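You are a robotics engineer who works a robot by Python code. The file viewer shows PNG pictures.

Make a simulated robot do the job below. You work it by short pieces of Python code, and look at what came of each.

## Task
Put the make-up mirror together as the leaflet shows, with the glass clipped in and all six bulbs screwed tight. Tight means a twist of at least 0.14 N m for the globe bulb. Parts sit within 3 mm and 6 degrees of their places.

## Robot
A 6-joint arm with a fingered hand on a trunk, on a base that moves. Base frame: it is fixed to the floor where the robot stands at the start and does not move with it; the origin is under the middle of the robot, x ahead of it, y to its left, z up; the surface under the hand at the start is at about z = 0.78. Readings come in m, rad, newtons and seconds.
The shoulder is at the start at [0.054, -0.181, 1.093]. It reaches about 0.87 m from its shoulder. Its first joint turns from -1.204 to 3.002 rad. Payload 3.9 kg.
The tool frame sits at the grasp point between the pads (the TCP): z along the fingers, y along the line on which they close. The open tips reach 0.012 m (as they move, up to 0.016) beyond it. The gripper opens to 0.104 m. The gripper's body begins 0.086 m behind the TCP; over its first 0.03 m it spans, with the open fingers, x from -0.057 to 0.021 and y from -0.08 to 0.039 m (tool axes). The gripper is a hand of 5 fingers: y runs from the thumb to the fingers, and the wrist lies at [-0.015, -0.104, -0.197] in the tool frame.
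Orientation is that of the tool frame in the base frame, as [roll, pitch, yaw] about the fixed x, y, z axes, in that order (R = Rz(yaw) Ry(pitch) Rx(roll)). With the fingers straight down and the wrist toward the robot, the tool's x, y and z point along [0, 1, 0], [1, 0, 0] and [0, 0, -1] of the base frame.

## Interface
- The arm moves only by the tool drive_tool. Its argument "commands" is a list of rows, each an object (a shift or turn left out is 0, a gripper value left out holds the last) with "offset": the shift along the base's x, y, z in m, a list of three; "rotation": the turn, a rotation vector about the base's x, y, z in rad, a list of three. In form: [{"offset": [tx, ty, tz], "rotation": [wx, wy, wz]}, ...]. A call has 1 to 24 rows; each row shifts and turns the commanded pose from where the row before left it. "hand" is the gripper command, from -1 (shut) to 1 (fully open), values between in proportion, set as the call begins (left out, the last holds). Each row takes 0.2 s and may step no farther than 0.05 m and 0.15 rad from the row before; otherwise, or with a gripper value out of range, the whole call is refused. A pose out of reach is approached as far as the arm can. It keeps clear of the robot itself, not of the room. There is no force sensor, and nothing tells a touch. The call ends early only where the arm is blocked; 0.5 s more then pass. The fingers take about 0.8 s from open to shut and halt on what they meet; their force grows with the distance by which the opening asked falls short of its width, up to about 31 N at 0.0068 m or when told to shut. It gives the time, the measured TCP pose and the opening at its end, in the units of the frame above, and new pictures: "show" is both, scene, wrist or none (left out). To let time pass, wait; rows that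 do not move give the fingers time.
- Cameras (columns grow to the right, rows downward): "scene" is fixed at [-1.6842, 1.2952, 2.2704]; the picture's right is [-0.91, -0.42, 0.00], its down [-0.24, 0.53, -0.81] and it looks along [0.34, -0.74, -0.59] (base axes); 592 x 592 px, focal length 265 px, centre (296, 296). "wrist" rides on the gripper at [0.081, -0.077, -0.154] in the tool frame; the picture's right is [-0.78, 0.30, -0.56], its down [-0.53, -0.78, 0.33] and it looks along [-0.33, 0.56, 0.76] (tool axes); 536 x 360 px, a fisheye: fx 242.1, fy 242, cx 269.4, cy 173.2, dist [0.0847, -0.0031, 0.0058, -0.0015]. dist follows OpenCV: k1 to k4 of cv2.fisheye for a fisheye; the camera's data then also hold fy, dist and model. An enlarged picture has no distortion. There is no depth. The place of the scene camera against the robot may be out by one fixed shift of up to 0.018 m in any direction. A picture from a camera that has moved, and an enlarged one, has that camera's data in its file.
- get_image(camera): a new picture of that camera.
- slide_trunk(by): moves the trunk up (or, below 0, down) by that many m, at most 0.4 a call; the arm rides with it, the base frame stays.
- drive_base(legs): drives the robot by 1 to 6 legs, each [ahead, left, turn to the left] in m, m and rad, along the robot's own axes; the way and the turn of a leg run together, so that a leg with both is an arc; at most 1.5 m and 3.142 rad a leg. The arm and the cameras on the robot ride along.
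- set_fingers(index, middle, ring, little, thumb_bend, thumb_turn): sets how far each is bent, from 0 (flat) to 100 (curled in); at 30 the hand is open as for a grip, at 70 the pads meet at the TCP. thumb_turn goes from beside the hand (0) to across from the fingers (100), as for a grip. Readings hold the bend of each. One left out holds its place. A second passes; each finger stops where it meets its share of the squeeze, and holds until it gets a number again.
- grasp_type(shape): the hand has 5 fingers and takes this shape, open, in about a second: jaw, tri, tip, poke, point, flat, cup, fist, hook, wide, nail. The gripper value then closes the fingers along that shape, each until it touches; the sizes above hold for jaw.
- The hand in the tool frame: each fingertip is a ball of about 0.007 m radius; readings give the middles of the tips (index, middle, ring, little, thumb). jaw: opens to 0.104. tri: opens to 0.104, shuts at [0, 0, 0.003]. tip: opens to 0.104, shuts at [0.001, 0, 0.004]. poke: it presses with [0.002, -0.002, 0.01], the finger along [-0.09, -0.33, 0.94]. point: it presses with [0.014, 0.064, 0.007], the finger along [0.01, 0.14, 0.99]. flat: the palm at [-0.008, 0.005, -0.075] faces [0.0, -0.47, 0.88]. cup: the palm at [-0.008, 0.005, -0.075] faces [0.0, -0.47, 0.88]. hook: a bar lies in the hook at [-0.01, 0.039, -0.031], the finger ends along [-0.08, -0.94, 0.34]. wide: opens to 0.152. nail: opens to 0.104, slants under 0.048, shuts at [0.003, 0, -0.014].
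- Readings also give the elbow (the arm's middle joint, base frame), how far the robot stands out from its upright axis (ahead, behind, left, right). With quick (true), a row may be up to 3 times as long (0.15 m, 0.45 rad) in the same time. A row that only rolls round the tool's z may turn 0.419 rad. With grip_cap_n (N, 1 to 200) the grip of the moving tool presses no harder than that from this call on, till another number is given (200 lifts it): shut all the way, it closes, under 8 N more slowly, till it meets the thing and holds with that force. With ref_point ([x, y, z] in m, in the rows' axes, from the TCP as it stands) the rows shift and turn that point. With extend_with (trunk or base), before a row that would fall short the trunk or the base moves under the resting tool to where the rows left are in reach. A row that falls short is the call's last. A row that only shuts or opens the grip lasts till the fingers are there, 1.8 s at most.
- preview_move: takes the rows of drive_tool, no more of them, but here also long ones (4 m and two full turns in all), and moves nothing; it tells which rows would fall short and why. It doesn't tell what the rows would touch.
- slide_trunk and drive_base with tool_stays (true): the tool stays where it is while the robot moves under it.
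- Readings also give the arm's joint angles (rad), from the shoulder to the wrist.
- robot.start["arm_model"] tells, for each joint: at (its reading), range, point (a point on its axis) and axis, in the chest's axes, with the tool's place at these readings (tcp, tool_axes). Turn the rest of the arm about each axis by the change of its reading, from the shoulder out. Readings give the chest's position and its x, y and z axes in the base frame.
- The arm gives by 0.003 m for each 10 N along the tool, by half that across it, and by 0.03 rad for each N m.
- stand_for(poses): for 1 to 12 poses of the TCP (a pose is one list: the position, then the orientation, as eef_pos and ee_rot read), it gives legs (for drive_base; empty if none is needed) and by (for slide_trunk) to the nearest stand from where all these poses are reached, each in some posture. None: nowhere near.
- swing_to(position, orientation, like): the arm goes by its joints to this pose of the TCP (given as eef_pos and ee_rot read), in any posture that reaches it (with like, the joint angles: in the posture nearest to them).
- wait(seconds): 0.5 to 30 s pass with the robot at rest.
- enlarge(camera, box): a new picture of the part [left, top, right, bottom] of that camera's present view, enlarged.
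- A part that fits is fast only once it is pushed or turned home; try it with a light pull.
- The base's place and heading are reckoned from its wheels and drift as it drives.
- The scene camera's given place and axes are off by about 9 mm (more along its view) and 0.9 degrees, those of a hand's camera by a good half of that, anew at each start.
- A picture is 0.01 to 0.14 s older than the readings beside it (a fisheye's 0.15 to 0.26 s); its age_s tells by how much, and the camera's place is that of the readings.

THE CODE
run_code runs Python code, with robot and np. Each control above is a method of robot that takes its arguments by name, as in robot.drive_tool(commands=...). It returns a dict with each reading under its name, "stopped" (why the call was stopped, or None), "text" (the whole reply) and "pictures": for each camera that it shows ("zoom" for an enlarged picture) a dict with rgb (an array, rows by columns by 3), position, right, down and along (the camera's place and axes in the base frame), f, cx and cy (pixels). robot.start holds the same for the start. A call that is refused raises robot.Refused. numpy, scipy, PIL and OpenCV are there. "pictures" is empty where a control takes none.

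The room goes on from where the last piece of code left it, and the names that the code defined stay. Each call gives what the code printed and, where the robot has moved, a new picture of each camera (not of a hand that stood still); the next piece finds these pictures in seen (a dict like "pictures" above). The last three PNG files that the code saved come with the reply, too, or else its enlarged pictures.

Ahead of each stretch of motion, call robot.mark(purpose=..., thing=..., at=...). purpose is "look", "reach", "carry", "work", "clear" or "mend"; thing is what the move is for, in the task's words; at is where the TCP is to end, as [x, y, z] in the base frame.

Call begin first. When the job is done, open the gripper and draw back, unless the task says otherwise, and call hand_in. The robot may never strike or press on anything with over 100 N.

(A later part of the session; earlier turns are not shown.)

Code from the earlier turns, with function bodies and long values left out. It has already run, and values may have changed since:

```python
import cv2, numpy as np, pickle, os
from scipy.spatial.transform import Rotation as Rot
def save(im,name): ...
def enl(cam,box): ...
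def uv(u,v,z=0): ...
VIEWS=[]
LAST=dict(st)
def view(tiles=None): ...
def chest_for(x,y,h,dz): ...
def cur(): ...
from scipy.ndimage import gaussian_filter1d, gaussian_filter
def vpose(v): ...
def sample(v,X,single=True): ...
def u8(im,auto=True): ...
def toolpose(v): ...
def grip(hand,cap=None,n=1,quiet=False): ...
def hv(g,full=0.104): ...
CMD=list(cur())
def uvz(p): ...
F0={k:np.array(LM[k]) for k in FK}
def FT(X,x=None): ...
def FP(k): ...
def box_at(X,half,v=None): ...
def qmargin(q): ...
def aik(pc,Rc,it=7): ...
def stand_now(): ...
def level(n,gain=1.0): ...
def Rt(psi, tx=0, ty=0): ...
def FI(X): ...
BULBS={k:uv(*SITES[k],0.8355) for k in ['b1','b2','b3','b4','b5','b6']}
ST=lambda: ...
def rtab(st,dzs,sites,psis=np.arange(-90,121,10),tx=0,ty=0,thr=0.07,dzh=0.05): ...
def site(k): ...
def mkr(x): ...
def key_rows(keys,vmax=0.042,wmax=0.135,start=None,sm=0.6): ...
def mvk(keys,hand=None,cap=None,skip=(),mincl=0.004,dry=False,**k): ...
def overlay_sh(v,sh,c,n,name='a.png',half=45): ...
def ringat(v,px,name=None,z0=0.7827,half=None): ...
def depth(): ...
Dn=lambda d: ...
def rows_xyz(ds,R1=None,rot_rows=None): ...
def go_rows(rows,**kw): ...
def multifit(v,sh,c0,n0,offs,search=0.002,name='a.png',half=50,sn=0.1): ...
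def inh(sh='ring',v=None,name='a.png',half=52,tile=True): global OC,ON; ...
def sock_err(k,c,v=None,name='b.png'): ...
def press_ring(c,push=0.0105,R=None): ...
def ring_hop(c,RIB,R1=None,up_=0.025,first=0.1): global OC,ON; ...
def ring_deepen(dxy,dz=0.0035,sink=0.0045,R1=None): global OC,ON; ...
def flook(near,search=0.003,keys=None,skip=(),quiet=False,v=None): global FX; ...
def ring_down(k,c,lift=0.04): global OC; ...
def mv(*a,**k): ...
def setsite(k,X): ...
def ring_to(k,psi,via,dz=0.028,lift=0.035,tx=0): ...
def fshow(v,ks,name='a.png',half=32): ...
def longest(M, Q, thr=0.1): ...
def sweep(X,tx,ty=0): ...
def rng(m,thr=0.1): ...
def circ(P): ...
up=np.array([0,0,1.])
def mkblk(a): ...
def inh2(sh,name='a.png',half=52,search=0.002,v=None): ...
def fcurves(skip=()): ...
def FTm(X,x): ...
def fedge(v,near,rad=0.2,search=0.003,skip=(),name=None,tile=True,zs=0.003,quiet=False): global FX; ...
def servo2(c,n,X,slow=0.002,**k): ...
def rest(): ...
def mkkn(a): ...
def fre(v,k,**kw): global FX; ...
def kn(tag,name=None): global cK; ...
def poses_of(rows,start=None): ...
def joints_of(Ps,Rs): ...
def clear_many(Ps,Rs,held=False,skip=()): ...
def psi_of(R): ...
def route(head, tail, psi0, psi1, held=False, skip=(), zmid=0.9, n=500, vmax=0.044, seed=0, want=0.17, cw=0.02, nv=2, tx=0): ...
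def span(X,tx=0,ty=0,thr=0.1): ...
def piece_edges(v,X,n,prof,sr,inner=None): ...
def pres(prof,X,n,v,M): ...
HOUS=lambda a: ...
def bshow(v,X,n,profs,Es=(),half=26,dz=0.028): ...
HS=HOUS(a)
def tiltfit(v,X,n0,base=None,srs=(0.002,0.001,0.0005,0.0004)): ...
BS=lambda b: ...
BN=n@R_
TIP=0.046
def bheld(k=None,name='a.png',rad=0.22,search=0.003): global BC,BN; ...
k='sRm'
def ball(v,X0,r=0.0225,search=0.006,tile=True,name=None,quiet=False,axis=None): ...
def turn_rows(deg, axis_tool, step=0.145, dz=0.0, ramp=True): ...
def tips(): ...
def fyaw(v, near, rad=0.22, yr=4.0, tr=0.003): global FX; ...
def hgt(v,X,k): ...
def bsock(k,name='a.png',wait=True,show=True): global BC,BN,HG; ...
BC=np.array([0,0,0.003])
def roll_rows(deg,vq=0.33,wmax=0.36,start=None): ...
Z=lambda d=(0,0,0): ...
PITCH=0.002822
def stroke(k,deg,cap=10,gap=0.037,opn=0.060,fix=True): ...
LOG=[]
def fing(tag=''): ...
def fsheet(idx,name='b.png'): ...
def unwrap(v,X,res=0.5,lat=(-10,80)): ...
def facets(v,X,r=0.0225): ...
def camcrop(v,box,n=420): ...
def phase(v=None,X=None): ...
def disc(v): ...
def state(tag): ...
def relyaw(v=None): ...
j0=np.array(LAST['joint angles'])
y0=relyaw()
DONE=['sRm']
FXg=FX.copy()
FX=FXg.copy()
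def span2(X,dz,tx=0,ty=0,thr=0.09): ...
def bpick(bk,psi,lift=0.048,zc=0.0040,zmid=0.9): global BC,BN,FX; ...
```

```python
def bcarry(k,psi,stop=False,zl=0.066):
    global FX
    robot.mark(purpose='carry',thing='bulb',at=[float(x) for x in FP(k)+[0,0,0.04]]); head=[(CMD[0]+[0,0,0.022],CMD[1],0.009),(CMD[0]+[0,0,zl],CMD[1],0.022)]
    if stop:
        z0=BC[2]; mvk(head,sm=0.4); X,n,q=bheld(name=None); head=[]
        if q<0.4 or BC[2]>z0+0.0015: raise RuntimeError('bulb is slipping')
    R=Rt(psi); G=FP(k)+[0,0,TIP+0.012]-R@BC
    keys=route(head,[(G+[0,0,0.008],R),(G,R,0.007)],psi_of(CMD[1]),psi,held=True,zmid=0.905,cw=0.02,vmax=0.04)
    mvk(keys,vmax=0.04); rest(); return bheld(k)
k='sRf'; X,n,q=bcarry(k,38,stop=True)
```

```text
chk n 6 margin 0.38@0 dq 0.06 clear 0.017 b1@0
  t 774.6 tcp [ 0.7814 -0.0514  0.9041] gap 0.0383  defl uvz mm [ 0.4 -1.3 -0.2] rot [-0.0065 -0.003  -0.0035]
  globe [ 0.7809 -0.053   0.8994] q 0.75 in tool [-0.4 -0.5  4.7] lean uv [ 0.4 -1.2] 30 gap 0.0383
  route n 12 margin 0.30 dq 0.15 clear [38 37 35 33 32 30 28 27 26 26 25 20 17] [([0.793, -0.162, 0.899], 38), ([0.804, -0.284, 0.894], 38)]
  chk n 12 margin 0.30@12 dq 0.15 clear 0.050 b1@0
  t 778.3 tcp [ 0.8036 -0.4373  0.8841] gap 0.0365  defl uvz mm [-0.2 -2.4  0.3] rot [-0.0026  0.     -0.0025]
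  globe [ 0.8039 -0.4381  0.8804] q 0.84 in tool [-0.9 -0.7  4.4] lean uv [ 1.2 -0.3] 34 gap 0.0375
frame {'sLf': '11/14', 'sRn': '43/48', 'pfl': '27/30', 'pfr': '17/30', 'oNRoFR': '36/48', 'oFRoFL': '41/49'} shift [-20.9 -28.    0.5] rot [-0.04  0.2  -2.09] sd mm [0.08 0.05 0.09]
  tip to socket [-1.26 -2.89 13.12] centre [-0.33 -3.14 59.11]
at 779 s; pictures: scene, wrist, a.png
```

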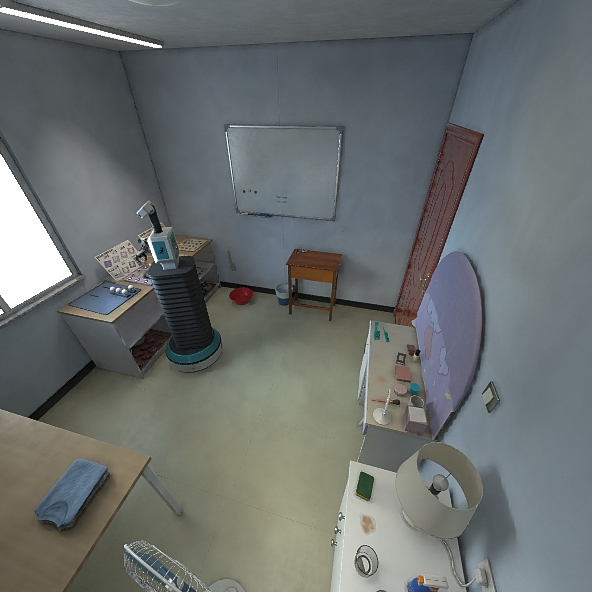

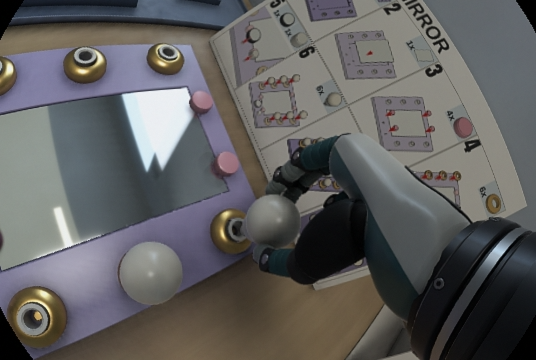

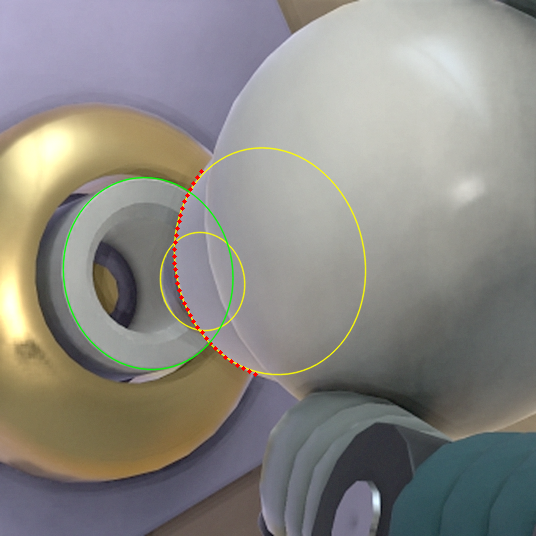

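```python
ball.__defaults__=(0.02234,)+ball.__defaults__[1:]; facets.__defaults__=(0.02234,); HS=[(r*0.993,z*0.993) for r,z in HS]; TIP=0.0457
v=VIEWS[-1]; P=vpose(v)[0]; X=P+(X-P)*0.993; p_,R_=toolpose(v); BC=(X-p_)@R_
def binsert(k,X,n,push=0.0015):
    robot.mark(purpose='work',thing='bulb',at=[float(x) for x in FP(k)+[0,0,0.035]])
    lean=np.degrees(np.arccos(n[2])); R1=level(n)@CMD[1] if lean>2.5 else CMD[1]; mid=X if lean>2.5 else X-n*TIP*0.6
    d=(FP(k)-mid)*[1,1,0]+[0,0,FP(k)[2]+0.04045-push-X[2]]
    mvk([(CMD[0]+d*[1,1,0.3],R1,0.005),(CMD[0]+d,R1,0.0045)],sm=0.35); return bsock(k)
X,n,q=binsert(k,X,n)
if HG<0.0415 and np.degrees(np.arccos(n[2]))<3:
    go_rows(roll_rows(-120,vq=0.25,wmax=0.25)); X,n,q=bsock(k)
```

```text
chk n 6 margin 0.22@6 dq 0.03 clear 0.043 sRm@6
  t 780.5 tcp [ 0.8051 -0.4331  0.8647] gap 0.0385  defl uvz mm [-0.4 -1.   2.2] rot [-0.0041 -0.0012 -0.0025]
  t 781.0 psi 38 height 40.66 centre [ 0.1  0.2 40.7] q 0.79 in tool [-0.1 -1.4  2.5] lean [0.2 0. ] | frame [-21.5 -28.2   1. ] -2.1 
    tips [[8.4, 24.6, 3.1], [-9.1, 25.3, 3.2], [0.0, -28.1, 2.4]] gap 0.0385
  chk n 13 margin 0.17@13 dq 0.23 clear 0.032 sRm@6
  t 784.1 tcp [ 0.8044 -0.434   0.8635] gap 0.0386  defl uvz mm [-1.1 -1.9  1. ] rot [ 0.0023  0.0023 -0.0051]
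  t 784.6 psi -82 height 40.10 centre [ 0.5 -0.4 40. ] q 0.83 in tool [-0.6  0.6  3.5] lean [ 0.1 -0.2] | frame [-23.1 -28.   -0.9] -1.94 
    tips [[8.9, 26.1, 4.4], [-8.8, 27.0, 3.4], [0.0, -25.8, 2.9]] gap 0.0369
at 785 s; pictures: scene, wrist, a.png
```

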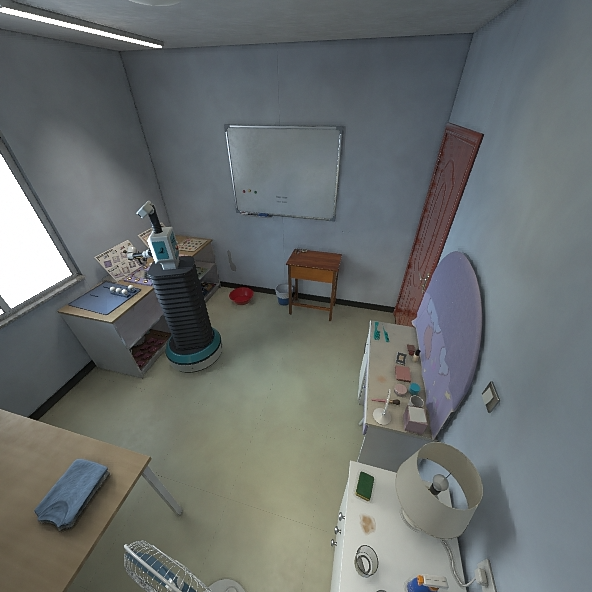

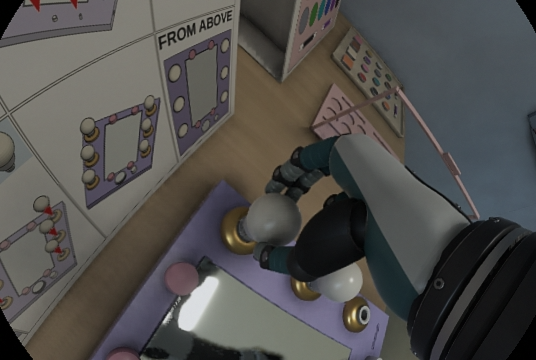

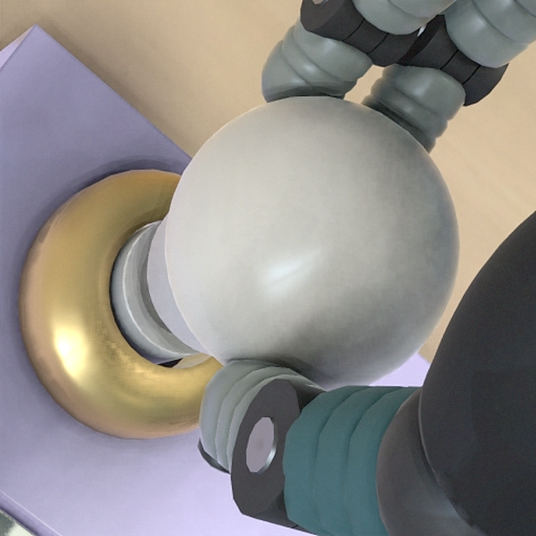

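```python
def strokes(k,deg,n=1,cap=10,gap=0.037,opn=0.055,zc=0.0025,last=None):
    h0=HG; feed=PITCH*deg/360; corr=float(np.clip(-(BC[2]-zc),-0.002,0.002)); tot=0
    for i in range(n):
        dg=deg if (last is None or i<n-1) else last; tot+=dg
        dzb=(corr if i==0 else -feed*0.4)
        go_rows(Z([0,0,0.0002])+roll_rows(deg,vq=0.35,wmax=0.4)+Z([0,0,dzb-0.0002]),hand=hv(opn),skip=(k,))
        go_rows(Z([0,0,-feed*0.6])+roll_rows(-dg,vq=0.33,wmax=0.36),hand=hv(gap),grip_cap_n=cap,skip=(k,))
    X,n_,q=bsock(k); print('  advance %.2f of %.2f mm'%((h0-HG)*1000,PITCH*tot/360*1000)); return (h0-HG)/(PITCH*tot/360)
f_=strokes(k,122,2)
```

```text
chk n 11 margin 0.17@11 dq 0.35 clear 0.034 sRm@6
  t 787.7 tcp [ 0.8055 -0.4346  0.8617] gap 0.0547  defl uvz mm [ 0.  -2.5  0.2] rot [-0.0001  0.0033  0.0006]
  chk n 11 margin 0.17@1 dq 0.32 clear 0.034 sRm@6
  t 791.2 tcp [ 0.8054 -0.4334  0.8611] gap 0.0382  defl uvz mm [-0.1 -1.3  0.2] rot [ 0.0014  0.0012 -0.0001]
  chk n 11 margin 0.16@11 dq 0.35 clear 0.034 sRm@6
  t 794.7 tcp [ 0.8059 -0.4333  0.8604] gap 0.0549  defl uvz mm [ 0.4 -1.2 -0.1] rot [-0.001   0.0012 -0.0014]
  chk n 11 margin 0.16@1 dq 0.32 clear 0.033 sRm@6
  t 798.2 tcp [ 0.8044 -0.4339  0.8597] gap 0.0376  defl uvz mm [-1.  -1.8 -0.3] rot [0.0001 0.002  0.0029]
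  t 798.7 psi -82 height 39.27 centre [-2.9 -1.5 35.3] q 0.88 in tool [-0.3 -0.1  2. ] lean [ 0.2 -0.1] | frame [-18.3 -27.8   1.5] -1.96 
    tips [[8.8, 25.4, 4.1], [-9.0, 25.8, 4.4], [0.1, -27.2, 3.5]] gap 0.0383
  advance 0.83 of 1.91 mm
at 799 s; pictures: scene, wrist, a.png
```

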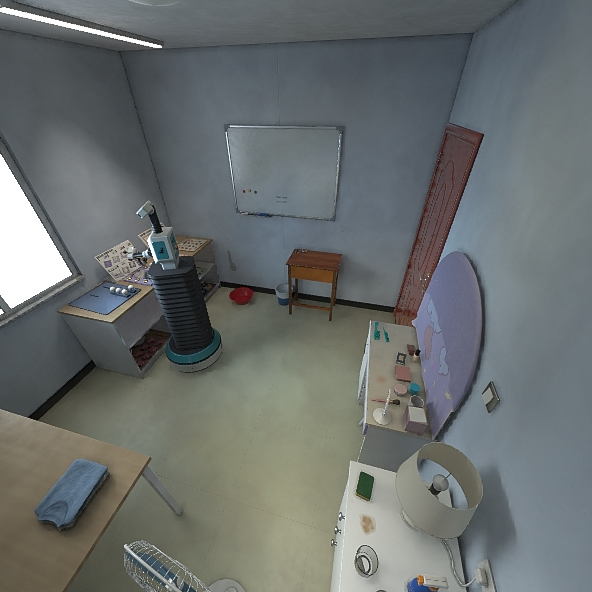

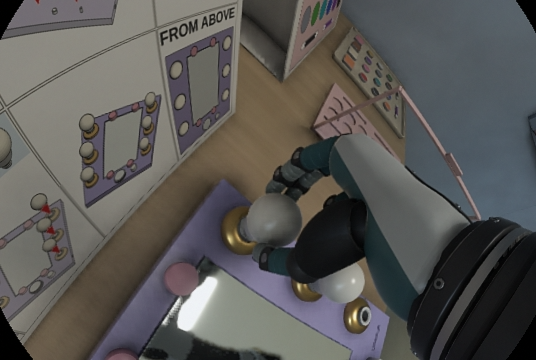

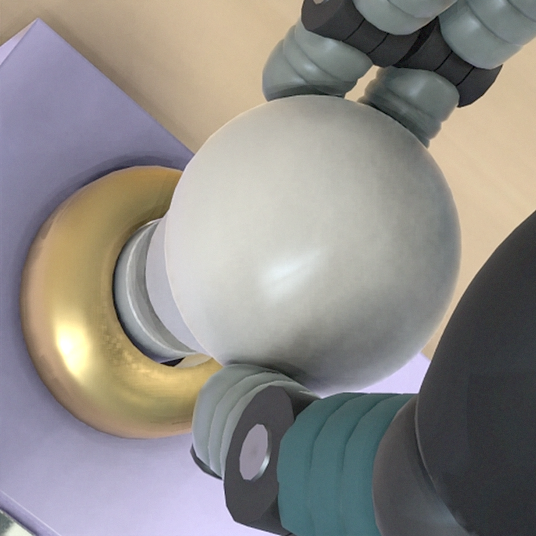

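```python
import inspect
print(FXg, FX)
FX=FXg.copy()
print(k, HG, BC)
X,n,q=bsock(k,wait=False)
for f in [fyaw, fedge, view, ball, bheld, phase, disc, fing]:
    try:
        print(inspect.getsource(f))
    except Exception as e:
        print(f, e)
```

```text
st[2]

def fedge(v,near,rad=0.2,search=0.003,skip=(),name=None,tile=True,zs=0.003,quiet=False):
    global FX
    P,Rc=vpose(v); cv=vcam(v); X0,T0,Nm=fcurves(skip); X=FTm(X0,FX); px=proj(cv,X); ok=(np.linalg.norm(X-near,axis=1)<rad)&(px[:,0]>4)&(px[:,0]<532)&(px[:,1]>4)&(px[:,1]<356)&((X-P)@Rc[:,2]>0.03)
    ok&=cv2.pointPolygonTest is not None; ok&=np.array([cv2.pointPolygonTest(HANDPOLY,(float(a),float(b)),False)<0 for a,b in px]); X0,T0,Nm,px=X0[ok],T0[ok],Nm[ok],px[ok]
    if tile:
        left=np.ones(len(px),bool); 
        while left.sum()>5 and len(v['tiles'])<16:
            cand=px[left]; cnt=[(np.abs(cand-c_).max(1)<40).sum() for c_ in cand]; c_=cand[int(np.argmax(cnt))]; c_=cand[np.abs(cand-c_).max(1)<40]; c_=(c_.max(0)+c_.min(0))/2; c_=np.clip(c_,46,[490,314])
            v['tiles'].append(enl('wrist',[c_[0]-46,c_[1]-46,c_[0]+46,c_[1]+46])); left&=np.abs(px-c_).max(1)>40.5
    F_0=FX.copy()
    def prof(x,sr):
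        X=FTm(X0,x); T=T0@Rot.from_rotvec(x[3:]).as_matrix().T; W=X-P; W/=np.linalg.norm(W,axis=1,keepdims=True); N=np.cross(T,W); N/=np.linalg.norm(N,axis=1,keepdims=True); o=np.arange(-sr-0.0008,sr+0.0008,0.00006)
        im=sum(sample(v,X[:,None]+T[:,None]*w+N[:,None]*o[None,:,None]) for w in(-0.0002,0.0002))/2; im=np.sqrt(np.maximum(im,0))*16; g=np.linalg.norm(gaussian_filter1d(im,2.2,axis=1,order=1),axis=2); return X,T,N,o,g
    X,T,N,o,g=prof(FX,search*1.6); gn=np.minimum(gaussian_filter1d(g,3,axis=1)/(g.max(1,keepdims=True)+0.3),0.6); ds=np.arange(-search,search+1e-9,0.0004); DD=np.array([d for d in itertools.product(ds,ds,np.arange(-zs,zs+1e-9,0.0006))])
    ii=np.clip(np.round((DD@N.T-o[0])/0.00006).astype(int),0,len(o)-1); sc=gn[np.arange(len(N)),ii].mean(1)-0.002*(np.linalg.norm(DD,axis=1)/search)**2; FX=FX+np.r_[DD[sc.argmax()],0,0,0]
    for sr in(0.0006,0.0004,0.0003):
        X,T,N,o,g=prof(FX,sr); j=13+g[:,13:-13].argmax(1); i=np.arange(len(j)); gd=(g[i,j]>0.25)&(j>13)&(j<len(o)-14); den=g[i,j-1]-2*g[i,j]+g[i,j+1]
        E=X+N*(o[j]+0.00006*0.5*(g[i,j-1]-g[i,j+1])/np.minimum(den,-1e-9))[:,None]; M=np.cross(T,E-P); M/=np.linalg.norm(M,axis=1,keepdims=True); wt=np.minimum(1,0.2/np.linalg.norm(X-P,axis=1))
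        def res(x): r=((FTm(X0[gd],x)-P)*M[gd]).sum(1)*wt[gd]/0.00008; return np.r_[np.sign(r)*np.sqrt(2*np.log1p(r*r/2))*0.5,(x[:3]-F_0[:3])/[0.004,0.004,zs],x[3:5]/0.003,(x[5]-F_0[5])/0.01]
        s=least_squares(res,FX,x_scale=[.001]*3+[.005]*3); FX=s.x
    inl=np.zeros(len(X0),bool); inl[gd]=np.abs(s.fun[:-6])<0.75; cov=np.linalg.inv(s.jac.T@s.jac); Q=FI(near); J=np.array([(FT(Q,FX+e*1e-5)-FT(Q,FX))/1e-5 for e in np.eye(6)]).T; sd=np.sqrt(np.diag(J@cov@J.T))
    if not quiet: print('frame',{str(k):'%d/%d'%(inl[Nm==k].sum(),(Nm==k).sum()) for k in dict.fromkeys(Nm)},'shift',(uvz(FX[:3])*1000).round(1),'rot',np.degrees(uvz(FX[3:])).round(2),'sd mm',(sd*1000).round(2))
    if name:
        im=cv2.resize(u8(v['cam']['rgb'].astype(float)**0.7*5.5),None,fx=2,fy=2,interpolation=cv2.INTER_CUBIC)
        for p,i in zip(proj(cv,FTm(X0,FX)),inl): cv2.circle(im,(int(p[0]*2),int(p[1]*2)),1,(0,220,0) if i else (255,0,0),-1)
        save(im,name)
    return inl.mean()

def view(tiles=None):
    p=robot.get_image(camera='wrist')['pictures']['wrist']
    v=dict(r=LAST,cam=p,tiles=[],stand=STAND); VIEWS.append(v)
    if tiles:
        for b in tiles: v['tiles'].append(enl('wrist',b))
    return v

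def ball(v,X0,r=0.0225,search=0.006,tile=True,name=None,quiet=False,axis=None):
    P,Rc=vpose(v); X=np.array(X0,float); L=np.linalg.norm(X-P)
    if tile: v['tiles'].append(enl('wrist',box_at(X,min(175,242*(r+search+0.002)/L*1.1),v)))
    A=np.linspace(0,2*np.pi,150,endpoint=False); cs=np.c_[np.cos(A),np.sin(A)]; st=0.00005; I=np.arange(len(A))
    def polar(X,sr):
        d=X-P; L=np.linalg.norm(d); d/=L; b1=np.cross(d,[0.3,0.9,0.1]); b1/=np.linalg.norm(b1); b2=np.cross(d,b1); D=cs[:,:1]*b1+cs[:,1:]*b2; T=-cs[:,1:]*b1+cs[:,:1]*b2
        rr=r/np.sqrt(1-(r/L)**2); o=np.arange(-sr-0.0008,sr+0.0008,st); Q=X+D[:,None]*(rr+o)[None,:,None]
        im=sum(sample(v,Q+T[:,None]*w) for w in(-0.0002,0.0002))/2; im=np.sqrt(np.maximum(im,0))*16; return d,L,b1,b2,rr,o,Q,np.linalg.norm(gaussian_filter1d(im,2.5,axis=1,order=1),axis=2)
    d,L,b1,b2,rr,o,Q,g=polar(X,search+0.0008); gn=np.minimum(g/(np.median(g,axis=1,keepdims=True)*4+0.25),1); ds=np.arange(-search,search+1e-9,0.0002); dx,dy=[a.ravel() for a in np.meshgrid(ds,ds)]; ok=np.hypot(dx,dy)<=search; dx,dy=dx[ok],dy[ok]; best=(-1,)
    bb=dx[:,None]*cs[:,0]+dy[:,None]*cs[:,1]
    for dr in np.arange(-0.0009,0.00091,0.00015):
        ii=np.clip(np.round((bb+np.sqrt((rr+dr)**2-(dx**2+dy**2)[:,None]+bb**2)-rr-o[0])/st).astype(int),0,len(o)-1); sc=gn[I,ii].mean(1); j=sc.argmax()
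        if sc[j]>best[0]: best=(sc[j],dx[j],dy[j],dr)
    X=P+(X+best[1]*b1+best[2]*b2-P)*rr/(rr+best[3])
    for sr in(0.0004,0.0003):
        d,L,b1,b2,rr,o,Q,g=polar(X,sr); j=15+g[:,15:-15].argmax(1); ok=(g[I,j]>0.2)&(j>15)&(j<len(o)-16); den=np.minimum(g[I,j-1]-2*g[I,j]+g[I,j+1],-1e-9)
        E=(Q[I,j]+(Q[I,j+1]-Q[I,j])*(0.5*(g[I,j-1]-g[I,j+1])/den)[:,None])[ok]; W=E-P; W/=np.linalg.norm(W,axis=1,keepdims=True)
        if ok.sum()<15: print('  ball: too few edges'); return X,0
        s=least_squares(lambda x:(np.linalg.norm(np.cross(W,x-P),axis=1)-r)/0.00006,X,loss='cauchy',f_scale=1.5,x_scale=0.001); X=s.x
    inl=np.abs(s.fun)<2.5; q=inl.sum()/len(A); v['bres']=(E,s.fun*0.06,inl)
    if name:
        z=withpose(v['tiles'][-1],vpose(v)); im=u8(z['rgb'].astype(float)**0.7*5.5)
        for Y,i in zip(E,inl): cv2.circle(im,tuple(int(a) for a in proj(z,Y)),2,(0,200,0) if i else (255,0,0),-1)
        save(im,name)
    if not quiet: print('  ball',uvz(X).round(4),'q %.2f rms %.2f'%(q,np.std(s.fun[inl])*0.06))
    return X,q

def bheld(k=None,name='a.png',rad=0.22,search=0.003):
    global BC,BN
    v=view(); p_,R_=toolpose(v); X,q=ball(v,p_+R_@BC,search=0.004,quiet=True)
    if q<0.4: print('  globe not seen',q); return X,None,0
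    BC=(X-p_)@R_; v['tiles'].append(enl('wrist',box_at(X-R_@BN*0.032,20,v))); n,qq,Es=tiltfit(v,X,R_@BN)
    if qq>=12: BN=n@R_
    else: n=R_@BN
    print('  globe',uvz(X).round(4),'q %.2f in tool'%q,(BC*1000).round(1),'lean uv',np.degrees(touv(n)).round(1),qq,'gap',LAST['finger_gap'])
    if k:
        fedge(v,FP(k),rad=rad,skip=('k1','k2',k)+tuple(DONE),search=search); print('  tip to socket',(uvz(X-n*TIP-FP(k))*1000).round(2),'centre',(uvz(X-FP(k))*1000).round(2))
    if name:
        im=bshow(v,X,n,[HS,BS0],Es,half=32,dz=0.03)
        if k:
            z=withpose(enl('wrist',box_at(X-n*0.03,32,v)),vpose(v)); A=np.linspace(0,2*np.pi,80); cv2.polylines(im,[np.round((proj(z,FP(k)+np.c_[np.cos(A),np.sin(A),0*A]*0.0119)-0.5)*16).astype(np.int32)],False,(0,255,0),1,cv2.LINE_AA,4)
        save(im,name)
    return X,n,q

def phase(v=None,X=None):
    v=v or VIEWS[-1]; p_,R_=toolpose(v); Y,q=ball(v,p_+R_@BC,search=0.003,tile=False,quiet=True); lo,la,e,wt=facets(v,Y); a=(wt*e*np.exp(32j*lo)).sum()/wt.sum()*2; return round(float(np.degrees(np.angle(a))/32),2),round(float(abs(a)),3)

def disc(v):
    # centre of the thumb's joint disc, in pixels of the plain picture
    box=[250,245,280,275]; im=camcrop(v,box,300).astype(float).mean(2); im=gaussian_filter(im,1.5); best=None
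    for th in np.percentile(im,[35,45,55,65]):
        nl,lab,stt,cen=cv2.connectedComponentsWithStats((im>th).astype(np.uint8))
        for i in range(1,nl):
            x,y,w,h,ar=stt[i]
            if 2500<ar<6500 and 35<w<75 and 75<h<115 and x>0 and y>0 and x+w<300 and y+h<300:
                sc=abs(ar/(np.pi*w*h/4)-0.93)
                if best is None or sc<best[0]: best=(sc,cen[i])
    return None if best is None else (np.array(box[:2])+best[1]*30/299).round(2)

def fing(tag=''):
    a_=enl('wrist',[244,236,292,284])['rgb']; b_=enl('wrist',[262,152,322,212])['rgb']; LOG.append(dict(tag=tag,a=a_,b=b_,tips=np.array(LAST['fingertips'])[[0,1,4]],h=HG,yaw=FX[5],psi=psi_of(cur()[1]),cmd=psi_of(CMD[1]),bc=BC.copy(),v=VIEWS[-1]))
at 799 s; pictures: a.png
```

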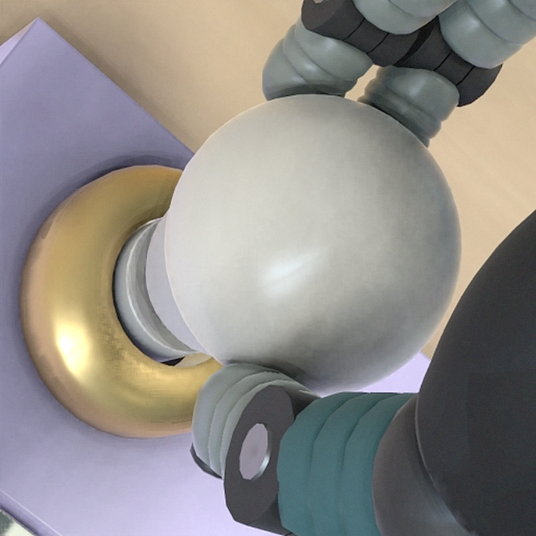

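```python
print(FXg.round(4), FX.round(4), HG, BC)
FX=FXg.copy()
v=view(); print(fyaw(v,FP(k),yr=2.0)); print(FX.round(4))
fedge(v,FP(k),rad=0.22,skip=('k1','k2')+tuple(DONE),search=0.0012,zs=0.0018,name='b.png')
print(LAST['text'])
```

```text
[-0.0155 -0.032   0.      0.      0.     -0.0379] [-0.0159 -0.0321 -0.0004  0.002  -0.0016 -0.0326] 0.038028143959538865 [-0.0003 -0.0003  0.0018]
(np.float64(0.3100000000000005), array([0.001, 0.   , 0.   ]))
[-0.015  -0.0326  0.      0.      0.     -0.0324]
frame {'sRf': '20/48', 'sRn': '48/48', 'pfl': '4/5', 'pfr': '7/30', 'oNRoFR': '9/36', 'oFRoFL': '33/38'} shift [-21.7 -28.7  -0.8] rot [ 0.04 -0.   -1.9 ] sd mm [0.05 0.08 0.15]
time: 798.7
eef_pos: [0.8713, -0.2752, 0.8598]
ee_rot: [-3.14, 0.004, 0.333]
finger_gap: 0.0383
shape: tri
bend: [55.0, 56.0, 100.0, 100.0, 55.0, 100.0]
fingertips: [[0.0088, 0.0254, 0.0041], [-0.009, 0.0258, 0.0044], [-0.0255, -0.0046, -0.0632], [-0.0364, -0.0059, -0.0685], [0.0001, -0.0272, 0.0035]]
joint angles: [0.553, 0.494, 0.0, 0.724, -0.237, -1.353, 1.634]
elbow: [0.5188, -0.1947, 1.1147]
trunk travel left (down, up): [-0.45, 0.007]
robot x, y, heading: [0.1643, -0.0294, 0.62]
stands out: [0.498, 0.302, 0.284, 0.671]
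chest position: [0.1462, -0.0485, 1.3471]
chest axes: [[0.8131, 0.5822, -0.0012], [-0.5822, 0.8131, 0.0041], [0.0034, -0.0027, 1.0]]
at 799 s; pictures: b.png
```

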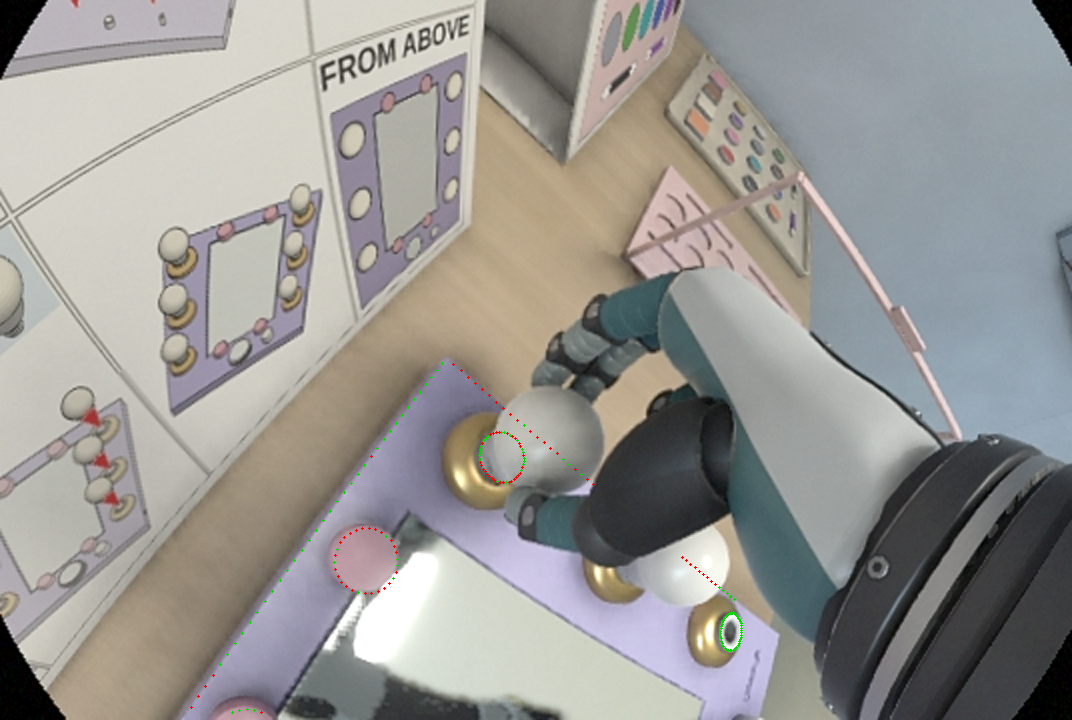

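```python
FXg=FX.copy()
robot.mark(purpose='work',thing='bulb',at=[float(x) for x in FP(k)+[0,0,0.035]])
strokes(k,122,4)
print(uvz(cur()[0]))
```

```text
chk n 12 margin 0.16@11 dq 0.31 clear 0.032 sRm@6
  t 802.3 tcp [ 0.8049 -0.4336  0.8608] gap 0.0549  defl uvz mm [-0.6 -1.5  0.1] rot [-0.0001  0.0033 -0.0024]
  chk n 11 margin 0.16@1 dq 0.32 clear 0.032 sRm@6
  t 805.8 tcp [ 0.8038 -0.434   0.8599] gap 0.0376  defl uvz mm [-1.7 -1.9 -0.2] rot [ 0.0007  0.0062 -0.0001]
  chk n 12 margin 0.16@12 dq 0.31 clear 0.032 sRm@6
  t 809.2 tcp [ 0.805  -0.4329  0.8592] gap 0.0559  defl uvz mm [-0.4 -0.8 -0.5] rot [-0.0017  0.002   0.0006]
  chk n 11 margin 0.15@1 dq 0.32 clear 0.032 sRm@6
  t 812.5 tcp [ 0.8064 -0.4348  0.86  ] gap 0.0365  defl uvz mm [ 0.9 -2.7  0.9] rot [-0.0055 -0.0008 -0.0011]
  chk n 12 margin 0.15@12 dq 0.31 clear 0.032 sRm@6
  t 816.0 tcp [ 0.8057 -0.4325  0.8596] gap 0.0552  defl uvz mm [ 0.2 -0.4  0.8] rot [ 0.0009 -0.0026  0.0016]
  chk n 11 margin 0.15@1 dq 0.32 clear 0.031 sRm@6
  t 819.5 tcp [ 0.8051 -0.4323  0.859 ] gap 0.0373  defl uvz mm [-0.4 -0.2  0.8] rot [-0.001   0.0029 -0.0021]
  chk n 12 margin 0.14@12 dq 0.32 clear 0.031 sRm@6
  t 823.5 tcp [ 0.8045 -0.4346  0.8568] gap 0.055  defl uvz mm [-1.  -2.5 -1. ] rot [-0.0011 -0.0002  0.0016]
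  chk n 11 margin 0.14@1 dq 0.32 clear 0.031 sRm@6
  t 827.0 tcp [ 0.8056 -0.4328  0.8582] gap 0.0377  defl uvz mm [ 0.1 -0.7  1. ] rot [-0.0022 -0.0033 -0.0001]
  t 827.5 psi -82 height 33.98 centre [ 0.7  0.  34.5] q 0.87 in tool [-0.4  0.2  2.5] lean [ 0.1 -0.1] | frame [-21.7 -28.9   1.4] -2.03 
    tips [[8.8, 26.5, 4.1], [-9.2, 26.6, 4.7], [0.3, -27.5, 2.3]] gap 0.0393
  advance 4.04 of 3.83 mm
[ 0.8055 -0.4328  0.8581]
at 827 s; pictures: scene, wrist, a.png
```

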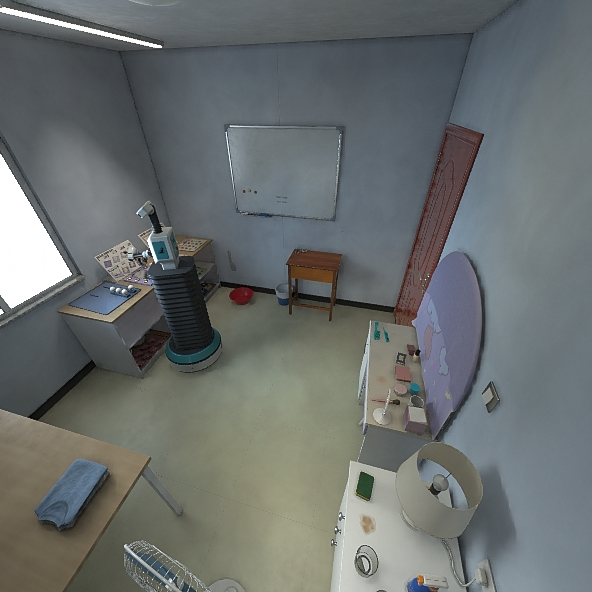

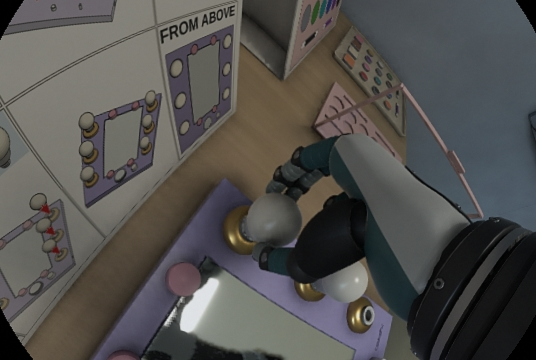

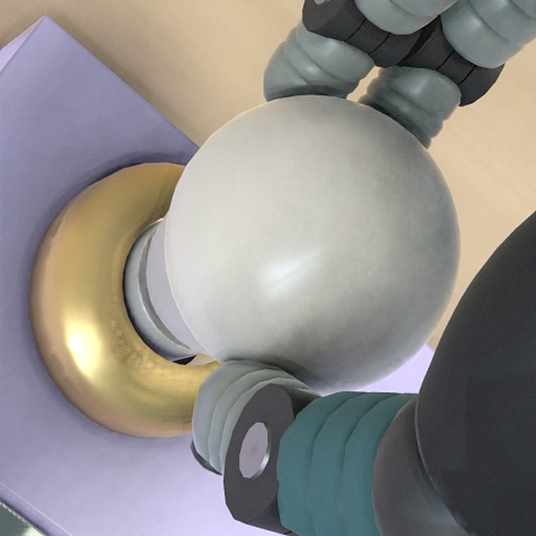

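```python
for L in LOG:
    try: d_=disc(L['v'])
    except Exception as e: d_=None
    print(L['tag'],'h %.2f'%(L['h']*1000),'yaw %.2f'%np.degrees(L['yaw']),'psi %.2f cmd %.2f'%(L['psi'],L['cmd']),(L['bc']*1000).round(1),d_,(L['tips']*1000).round(1).tolist())
state('b2 free')
```

```text
50 h 32.22 yaw -2.22 psi 16.89 cmd 17.06 [0.2 0.2 3.7] [265.12 257.26] [[7.2, 26.1, 4.4], [-8.9, 25.3, 4.3], [0.3, -27.5, 3.0]]
85 h 32.56 yaw -1.96 psi -17.84 cmd -17.94 [-0.7  0.3  3.5] [264.87 257.32] [[8.3, 26.6, 4.1], [-8.5, 26.9, 3.5], [0.3, -27.5, 3.0]]
squeezed h 32.58 yaw -1.96 psi -17.84 cmd -17.94 [-0.4  0.5  3.3] [265.28 255.75] [[8.9, 24.3, 4.4], [-9.1, 25.2, 3.8], [0.2, -26.3, 3.0]]
16 deg h 32.38 yaw -2.06 psi -33.42 cmd -33.94 [-1.2  0.5  3.3] [266.96 256.65] [[8.9, 24.3, 4.4], [-9.1, 25.2, 3.8], [-1.7, -25.7, 3.1]]
22 deg h 32.20 yaw -2.25 psi -39.15 cmd -39.94 [-2.6  0.4  3.4] [262.79 253.38] [[9.0, 24.3, 4.0], [-10.1, 24.5, 3.3], [3.2, -26.0, 3.0]]
open h 32.19 yaw -2.17 psi -39.89 cmd -39.94 [-2.3  0.5  3.4] [261.14 266.87] [[8.7, 34.8, 4.8], [-8.7, 35.5, 3.9], [1.2, -35.9, 3.8]]
  t 828.0 psi -82 height 33.96 centre [ 0.6 -0.  34.5] q 0.84 in tool [-0.4  0.3  2.8] lean [ 0.1 -0.2] | frame [-21.7 -28.9   1.5] -2.08 
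    tips [[8.8, 26.5, 4.1], [-9.0, 26.3, 4.2], [0.3, -27.5, 2.3]] gap 0.0372
    b2 free phase (-3.6, 0.02) thumb disc [264.3  256.89] bend [56.0, 55.0, 100.0, 100.0, 55.0, 100.0] psi -82.01 cmd -82.00
at 828 s; pictures: scene, wrist, a.png
```

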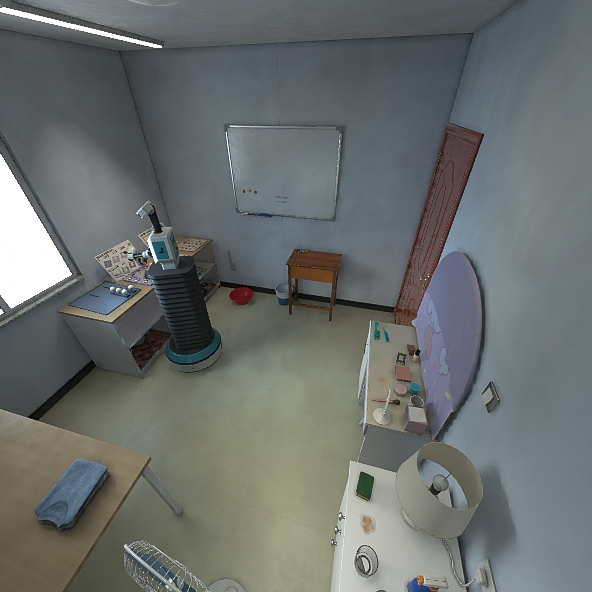

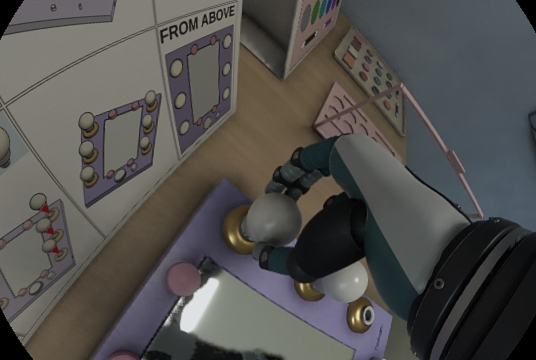

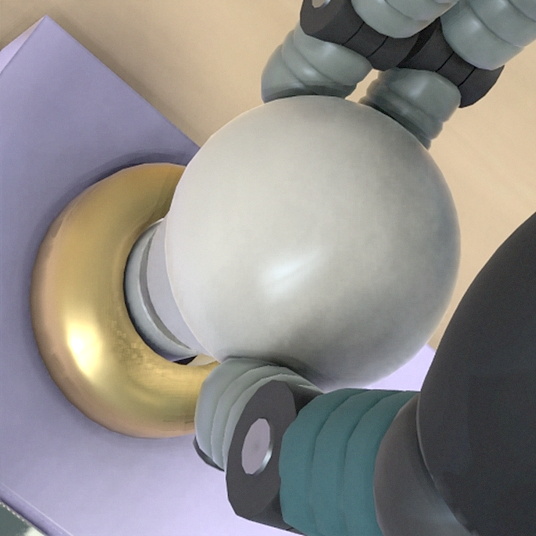

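```python
strokes(k,122,1)
print(phase(), disc(VIEWS[-1]), psi_of(cur()[1]), psi_of(CMD[1]))
```

```text
chk n 12 margin 0.14@12 dq 0.32 clear 0.031 sRm@6
  t 831.5 tcp [ 0.8063 -0.4334  0.8579] gap 0.0546  defl uvz mm [ 0.8 -1.3  0.9] rot [0.0026 0.0001 0.0056]
  chk n 11 margin 0.13@1 dq 0.32 clear 0.030 sRm@6
  t 835.0 tcp [ 0.805  -0.4331  0.8555] gap 0.0392  defl uvz mm [-0.5 -1.  -0.9] rot [-0.0004 -0.0011  0.0019]
  t 835.5 psi -82 height 34.50 centre [ 0.2 -0.8 33.9] q 0.83 in tool [-0.3  0.   2.7] lean [ 0.  -0.1] | frame [-23.3 -27.9   0.3] -1.79 
    tips [[9.0, 25.2, 3.8], [-8.1, 25.4, 4.2], [1.2, -26.7, 3.1]] gap 0.0367
  advance -0.54 of 0.96 mm
(2.18, 0.022) [264.   256.62] -81.83506302462203 -81.99999999999942
at 836 s; pictures: scene, wrist, a.png
```

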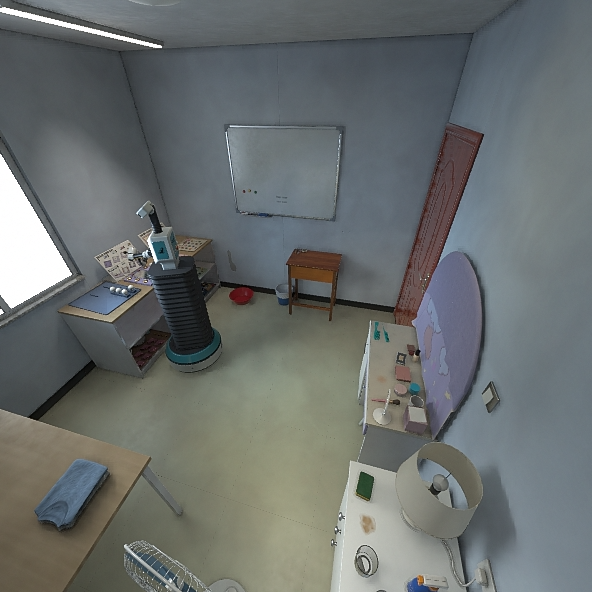

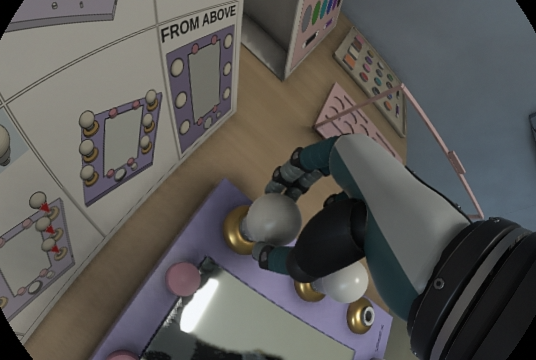

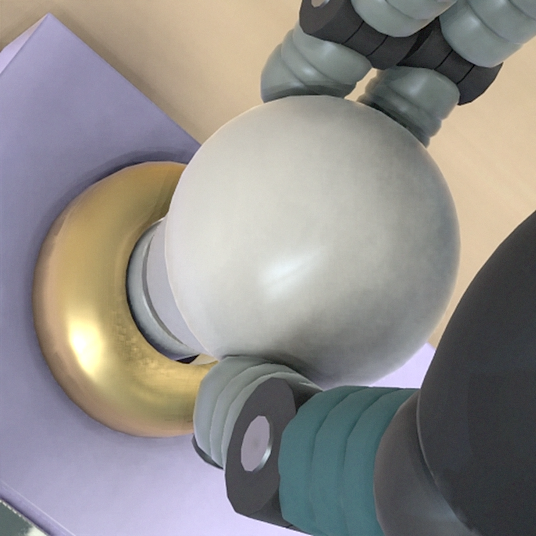

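```python
def hprof(v,X,r=0.0119,hs=np.arange(0.029,0.043,0.00004),span_=50):
    P,Rc=vpose(v); d=(P-X)*[1,1,0]; a0=np.arctan2(d[1],d[0]); A=a0+np.radians(np.linspace(-span_,span_,41))
    Q=X[None,None]+np.stack([np.cos(A),np.sin(A),0*A],1)[:,None]*r-up[None,None]*hs[None,:,None]
    im=np.sqrt(np.maximum(sample(v,Q),0))*16
    return hs,im,Q
tl=[]
for v in VIEWS[-8:]:
    p_,R_=toolpose(v)
    if len(v['tiles'])<2: continue
    X,q=ball(v,p_+R_@BC,search=0.004,tile=False,quiet=True)
    hs,im,Q=hprof(v,X)
    g=np.linalg.norm(gaussian_filter1d(im,2.5,axis=1,order=1),axis=2).mean(0)
    from scipy.signal import find_peaks
    pk,_=find_peaks(g,prominence=0.15)
    print(v['r']['time'],[(round(hs[i]*1000,2),round(g[i],2)) for i in pk])
    tl.append(np.repeat(u8((im/16)**1.4*5.5),3,axis=0))
save(cv2.resize(np.vstack(tl),None,fx=2,fy=1),'b.png')
z=enl('wrist',box_at(X-up*0.03,16,v)); save(u8(z['rgb'].astype(float)**0.7*5.5),'c.png')
```

```text
781.0 [(np.float64(31.16), np.float32(5.11)), (np.float64(33.64), np.float32(1.0)), (np.float64(34.56), np.float32(1.5)), (np.float64(40.04), np.float32(0.96)), (np.float64(40.96), np.float32(3.38))]
784.6 [(np.float64(31.08), np.float32(5.38)), (np.float64(33.8), np.float32(1.55)), (np.float64(39.0), np.float32(2.37)), (np.float64(39.96), np.float32(2.58)), (np.float64(42.76), np.float32(1.38))]
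798.7 [(np.float64(31.04), np.float32(4.75)), (np.float64(33.12), np.float32(0.82)), (np.float64(33.8), np.float32(1.01)), (np.float64(37.08), np.float32(2.38)), (np.float64(38.0), np.float32(2.58)), (np.float64(42.16), np.float32(3.76)), (np.float64(42.72), np.float32(4.38))]
798.7 [(np.float64(31.04), np.float32(5.02)), (np.float64(31.52), np.float32(1.71)), (np.float64(33.8), np.float32(0.93)), (np.float64(37.04), np.float32(2.38)), (np.float64(37.96), np.float32(2.62)), (np.float64(42.2), np.float32(3.92)), (np.float64(42.76), np.float32(4.2))]
798.7 [(np.float64(31.0), np.float32(4.25)), (np.float64(31.68), np.float32(1.51)), (np.float64(34.08), np.float32(0.74)), (np.float64(35.08), np.float32(0.73)), (np.float64(37.08), np.float32(2.31)), (np.float64(37.96), np.float32(2.73)), (np.float64(42.16), np.float32(3.43)), (np.float64(42.76), np.float32(3.18))]
827.5 [(np.float64(31.04), np.float32(4.14)), (np.float64(33.52), np.float32(3.69)), (np.float64(34.52), np.float32(1.94)), (np.float64(38.68), np.float32(3.87)), (np.float64(39.48), np.float32(5.0)), (np.float64(41.4), np.float32(1.43))]
828.0 [(np.float64(31.12), np.float32(4.12)), (np.float64(33.6), np.float32(3.61)), (np.float64(34.56), np.float32(1.75)), (np.float64(38.68), np.float32(3.75)), (np.float64(39.56), np.float32(4.64))]
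835.5 [(np.float64(31.08), np.float32(4.1)), (np.float64(32.64), np.float32(4.0)), (np.float64(33.6), np.float32(1.07)), (np.float64(37.72), np.float32(3.88)), (np.float64(38.64), np.float32(4.78))]
at 836 s; pictures: b.png, c.png
```

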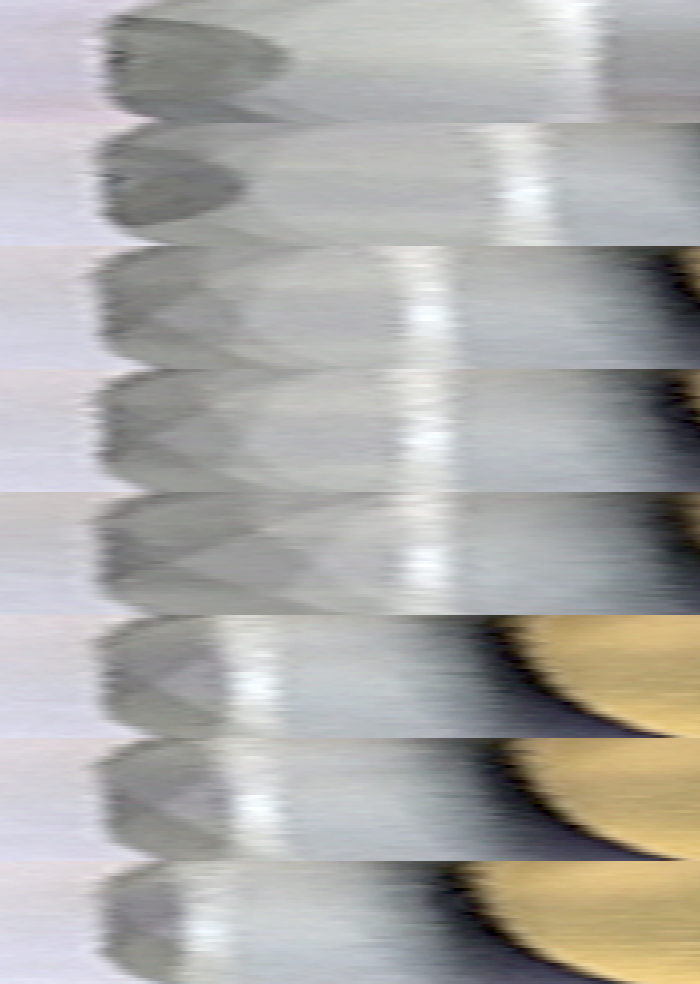

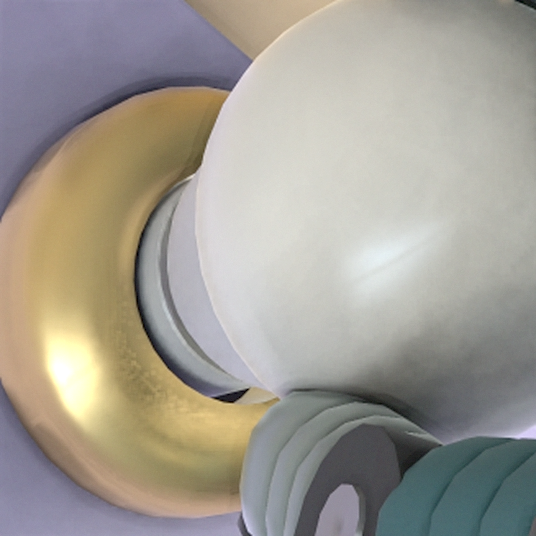

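```python
def hloc(v,X,full=False):
    hs,im,Q=hprof(v,X,hs=np.arange(0.0295,0.044,0.00003),span_=38)
    L=im.mean(2).mean(0); g=gaussian_filter1d(L,3,order=1); w=int(round(0.00094/0.00003))
    col=np.abs(im[...,0]-im[...,2]).mean(0)
    sc=g[:-w]-g[w:]-0.03*col[w//2:len(g)-w+w//2]-0.03*col[w:]; j=int(sc.argmax())
    if full: return hs,L,sc
    return hs[j]+0.00094, float(sc[j])
for L in LOG:
    v=L['v']; p_,R_=toolpose(v); X,q=ball(v,p_+R_@L['bc'],search=0.004,tile=False,quiet=True); print(L['tag'],np.round(np.array(hloc(v,X))*[1000,1],2))
tl=[]
for L in LOG[:6]:
    v=L['v']; p_,R_=toolpose(v); X,q=ball(v,p_+R_@L['bc'],search=0.004,tile=False,quiet=True); hs,im,Q=hprof(v,X); tl.append(np.repeat(u8((im/16)**1.4*5.5),3,axis=0))
save(cv2.resize(np.vstack(tl),None,fx=2,fy=1),'b.png')
for v in VIEWS[-9:]:
    p_,R_=toolpose(v)
    if len(v['tiles'])<2: continue
    X,q=ball(v,p_+R_@BC,search=0.004,tile=False,quiet=True); print(v['r']['time'],np.round(np.array(hloc(v,X))*[1000,1],2))
```

```text
50 [31.01  2.44]
85 [32.6   3.03]
squeezed [32.69  3.16]
16 deg [32.48  3.69]
22 deg [32.48  3.76]
open [32.42  3.63]
b2 free [34.55  2.71]
778.8 [31.91  2.42]
781.0 [31.16  2.76]
784.6 [31.07  2.85]
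798.7 [31.01  2.48]
798.7 [31.04  2.5 ]
798.7 [31.04  2.22]
827.5 [34.52  2.76]
828.0 [34.55  2.69]
835.5 [33.59  2.38]
at 836 s; pictures: b.png
```

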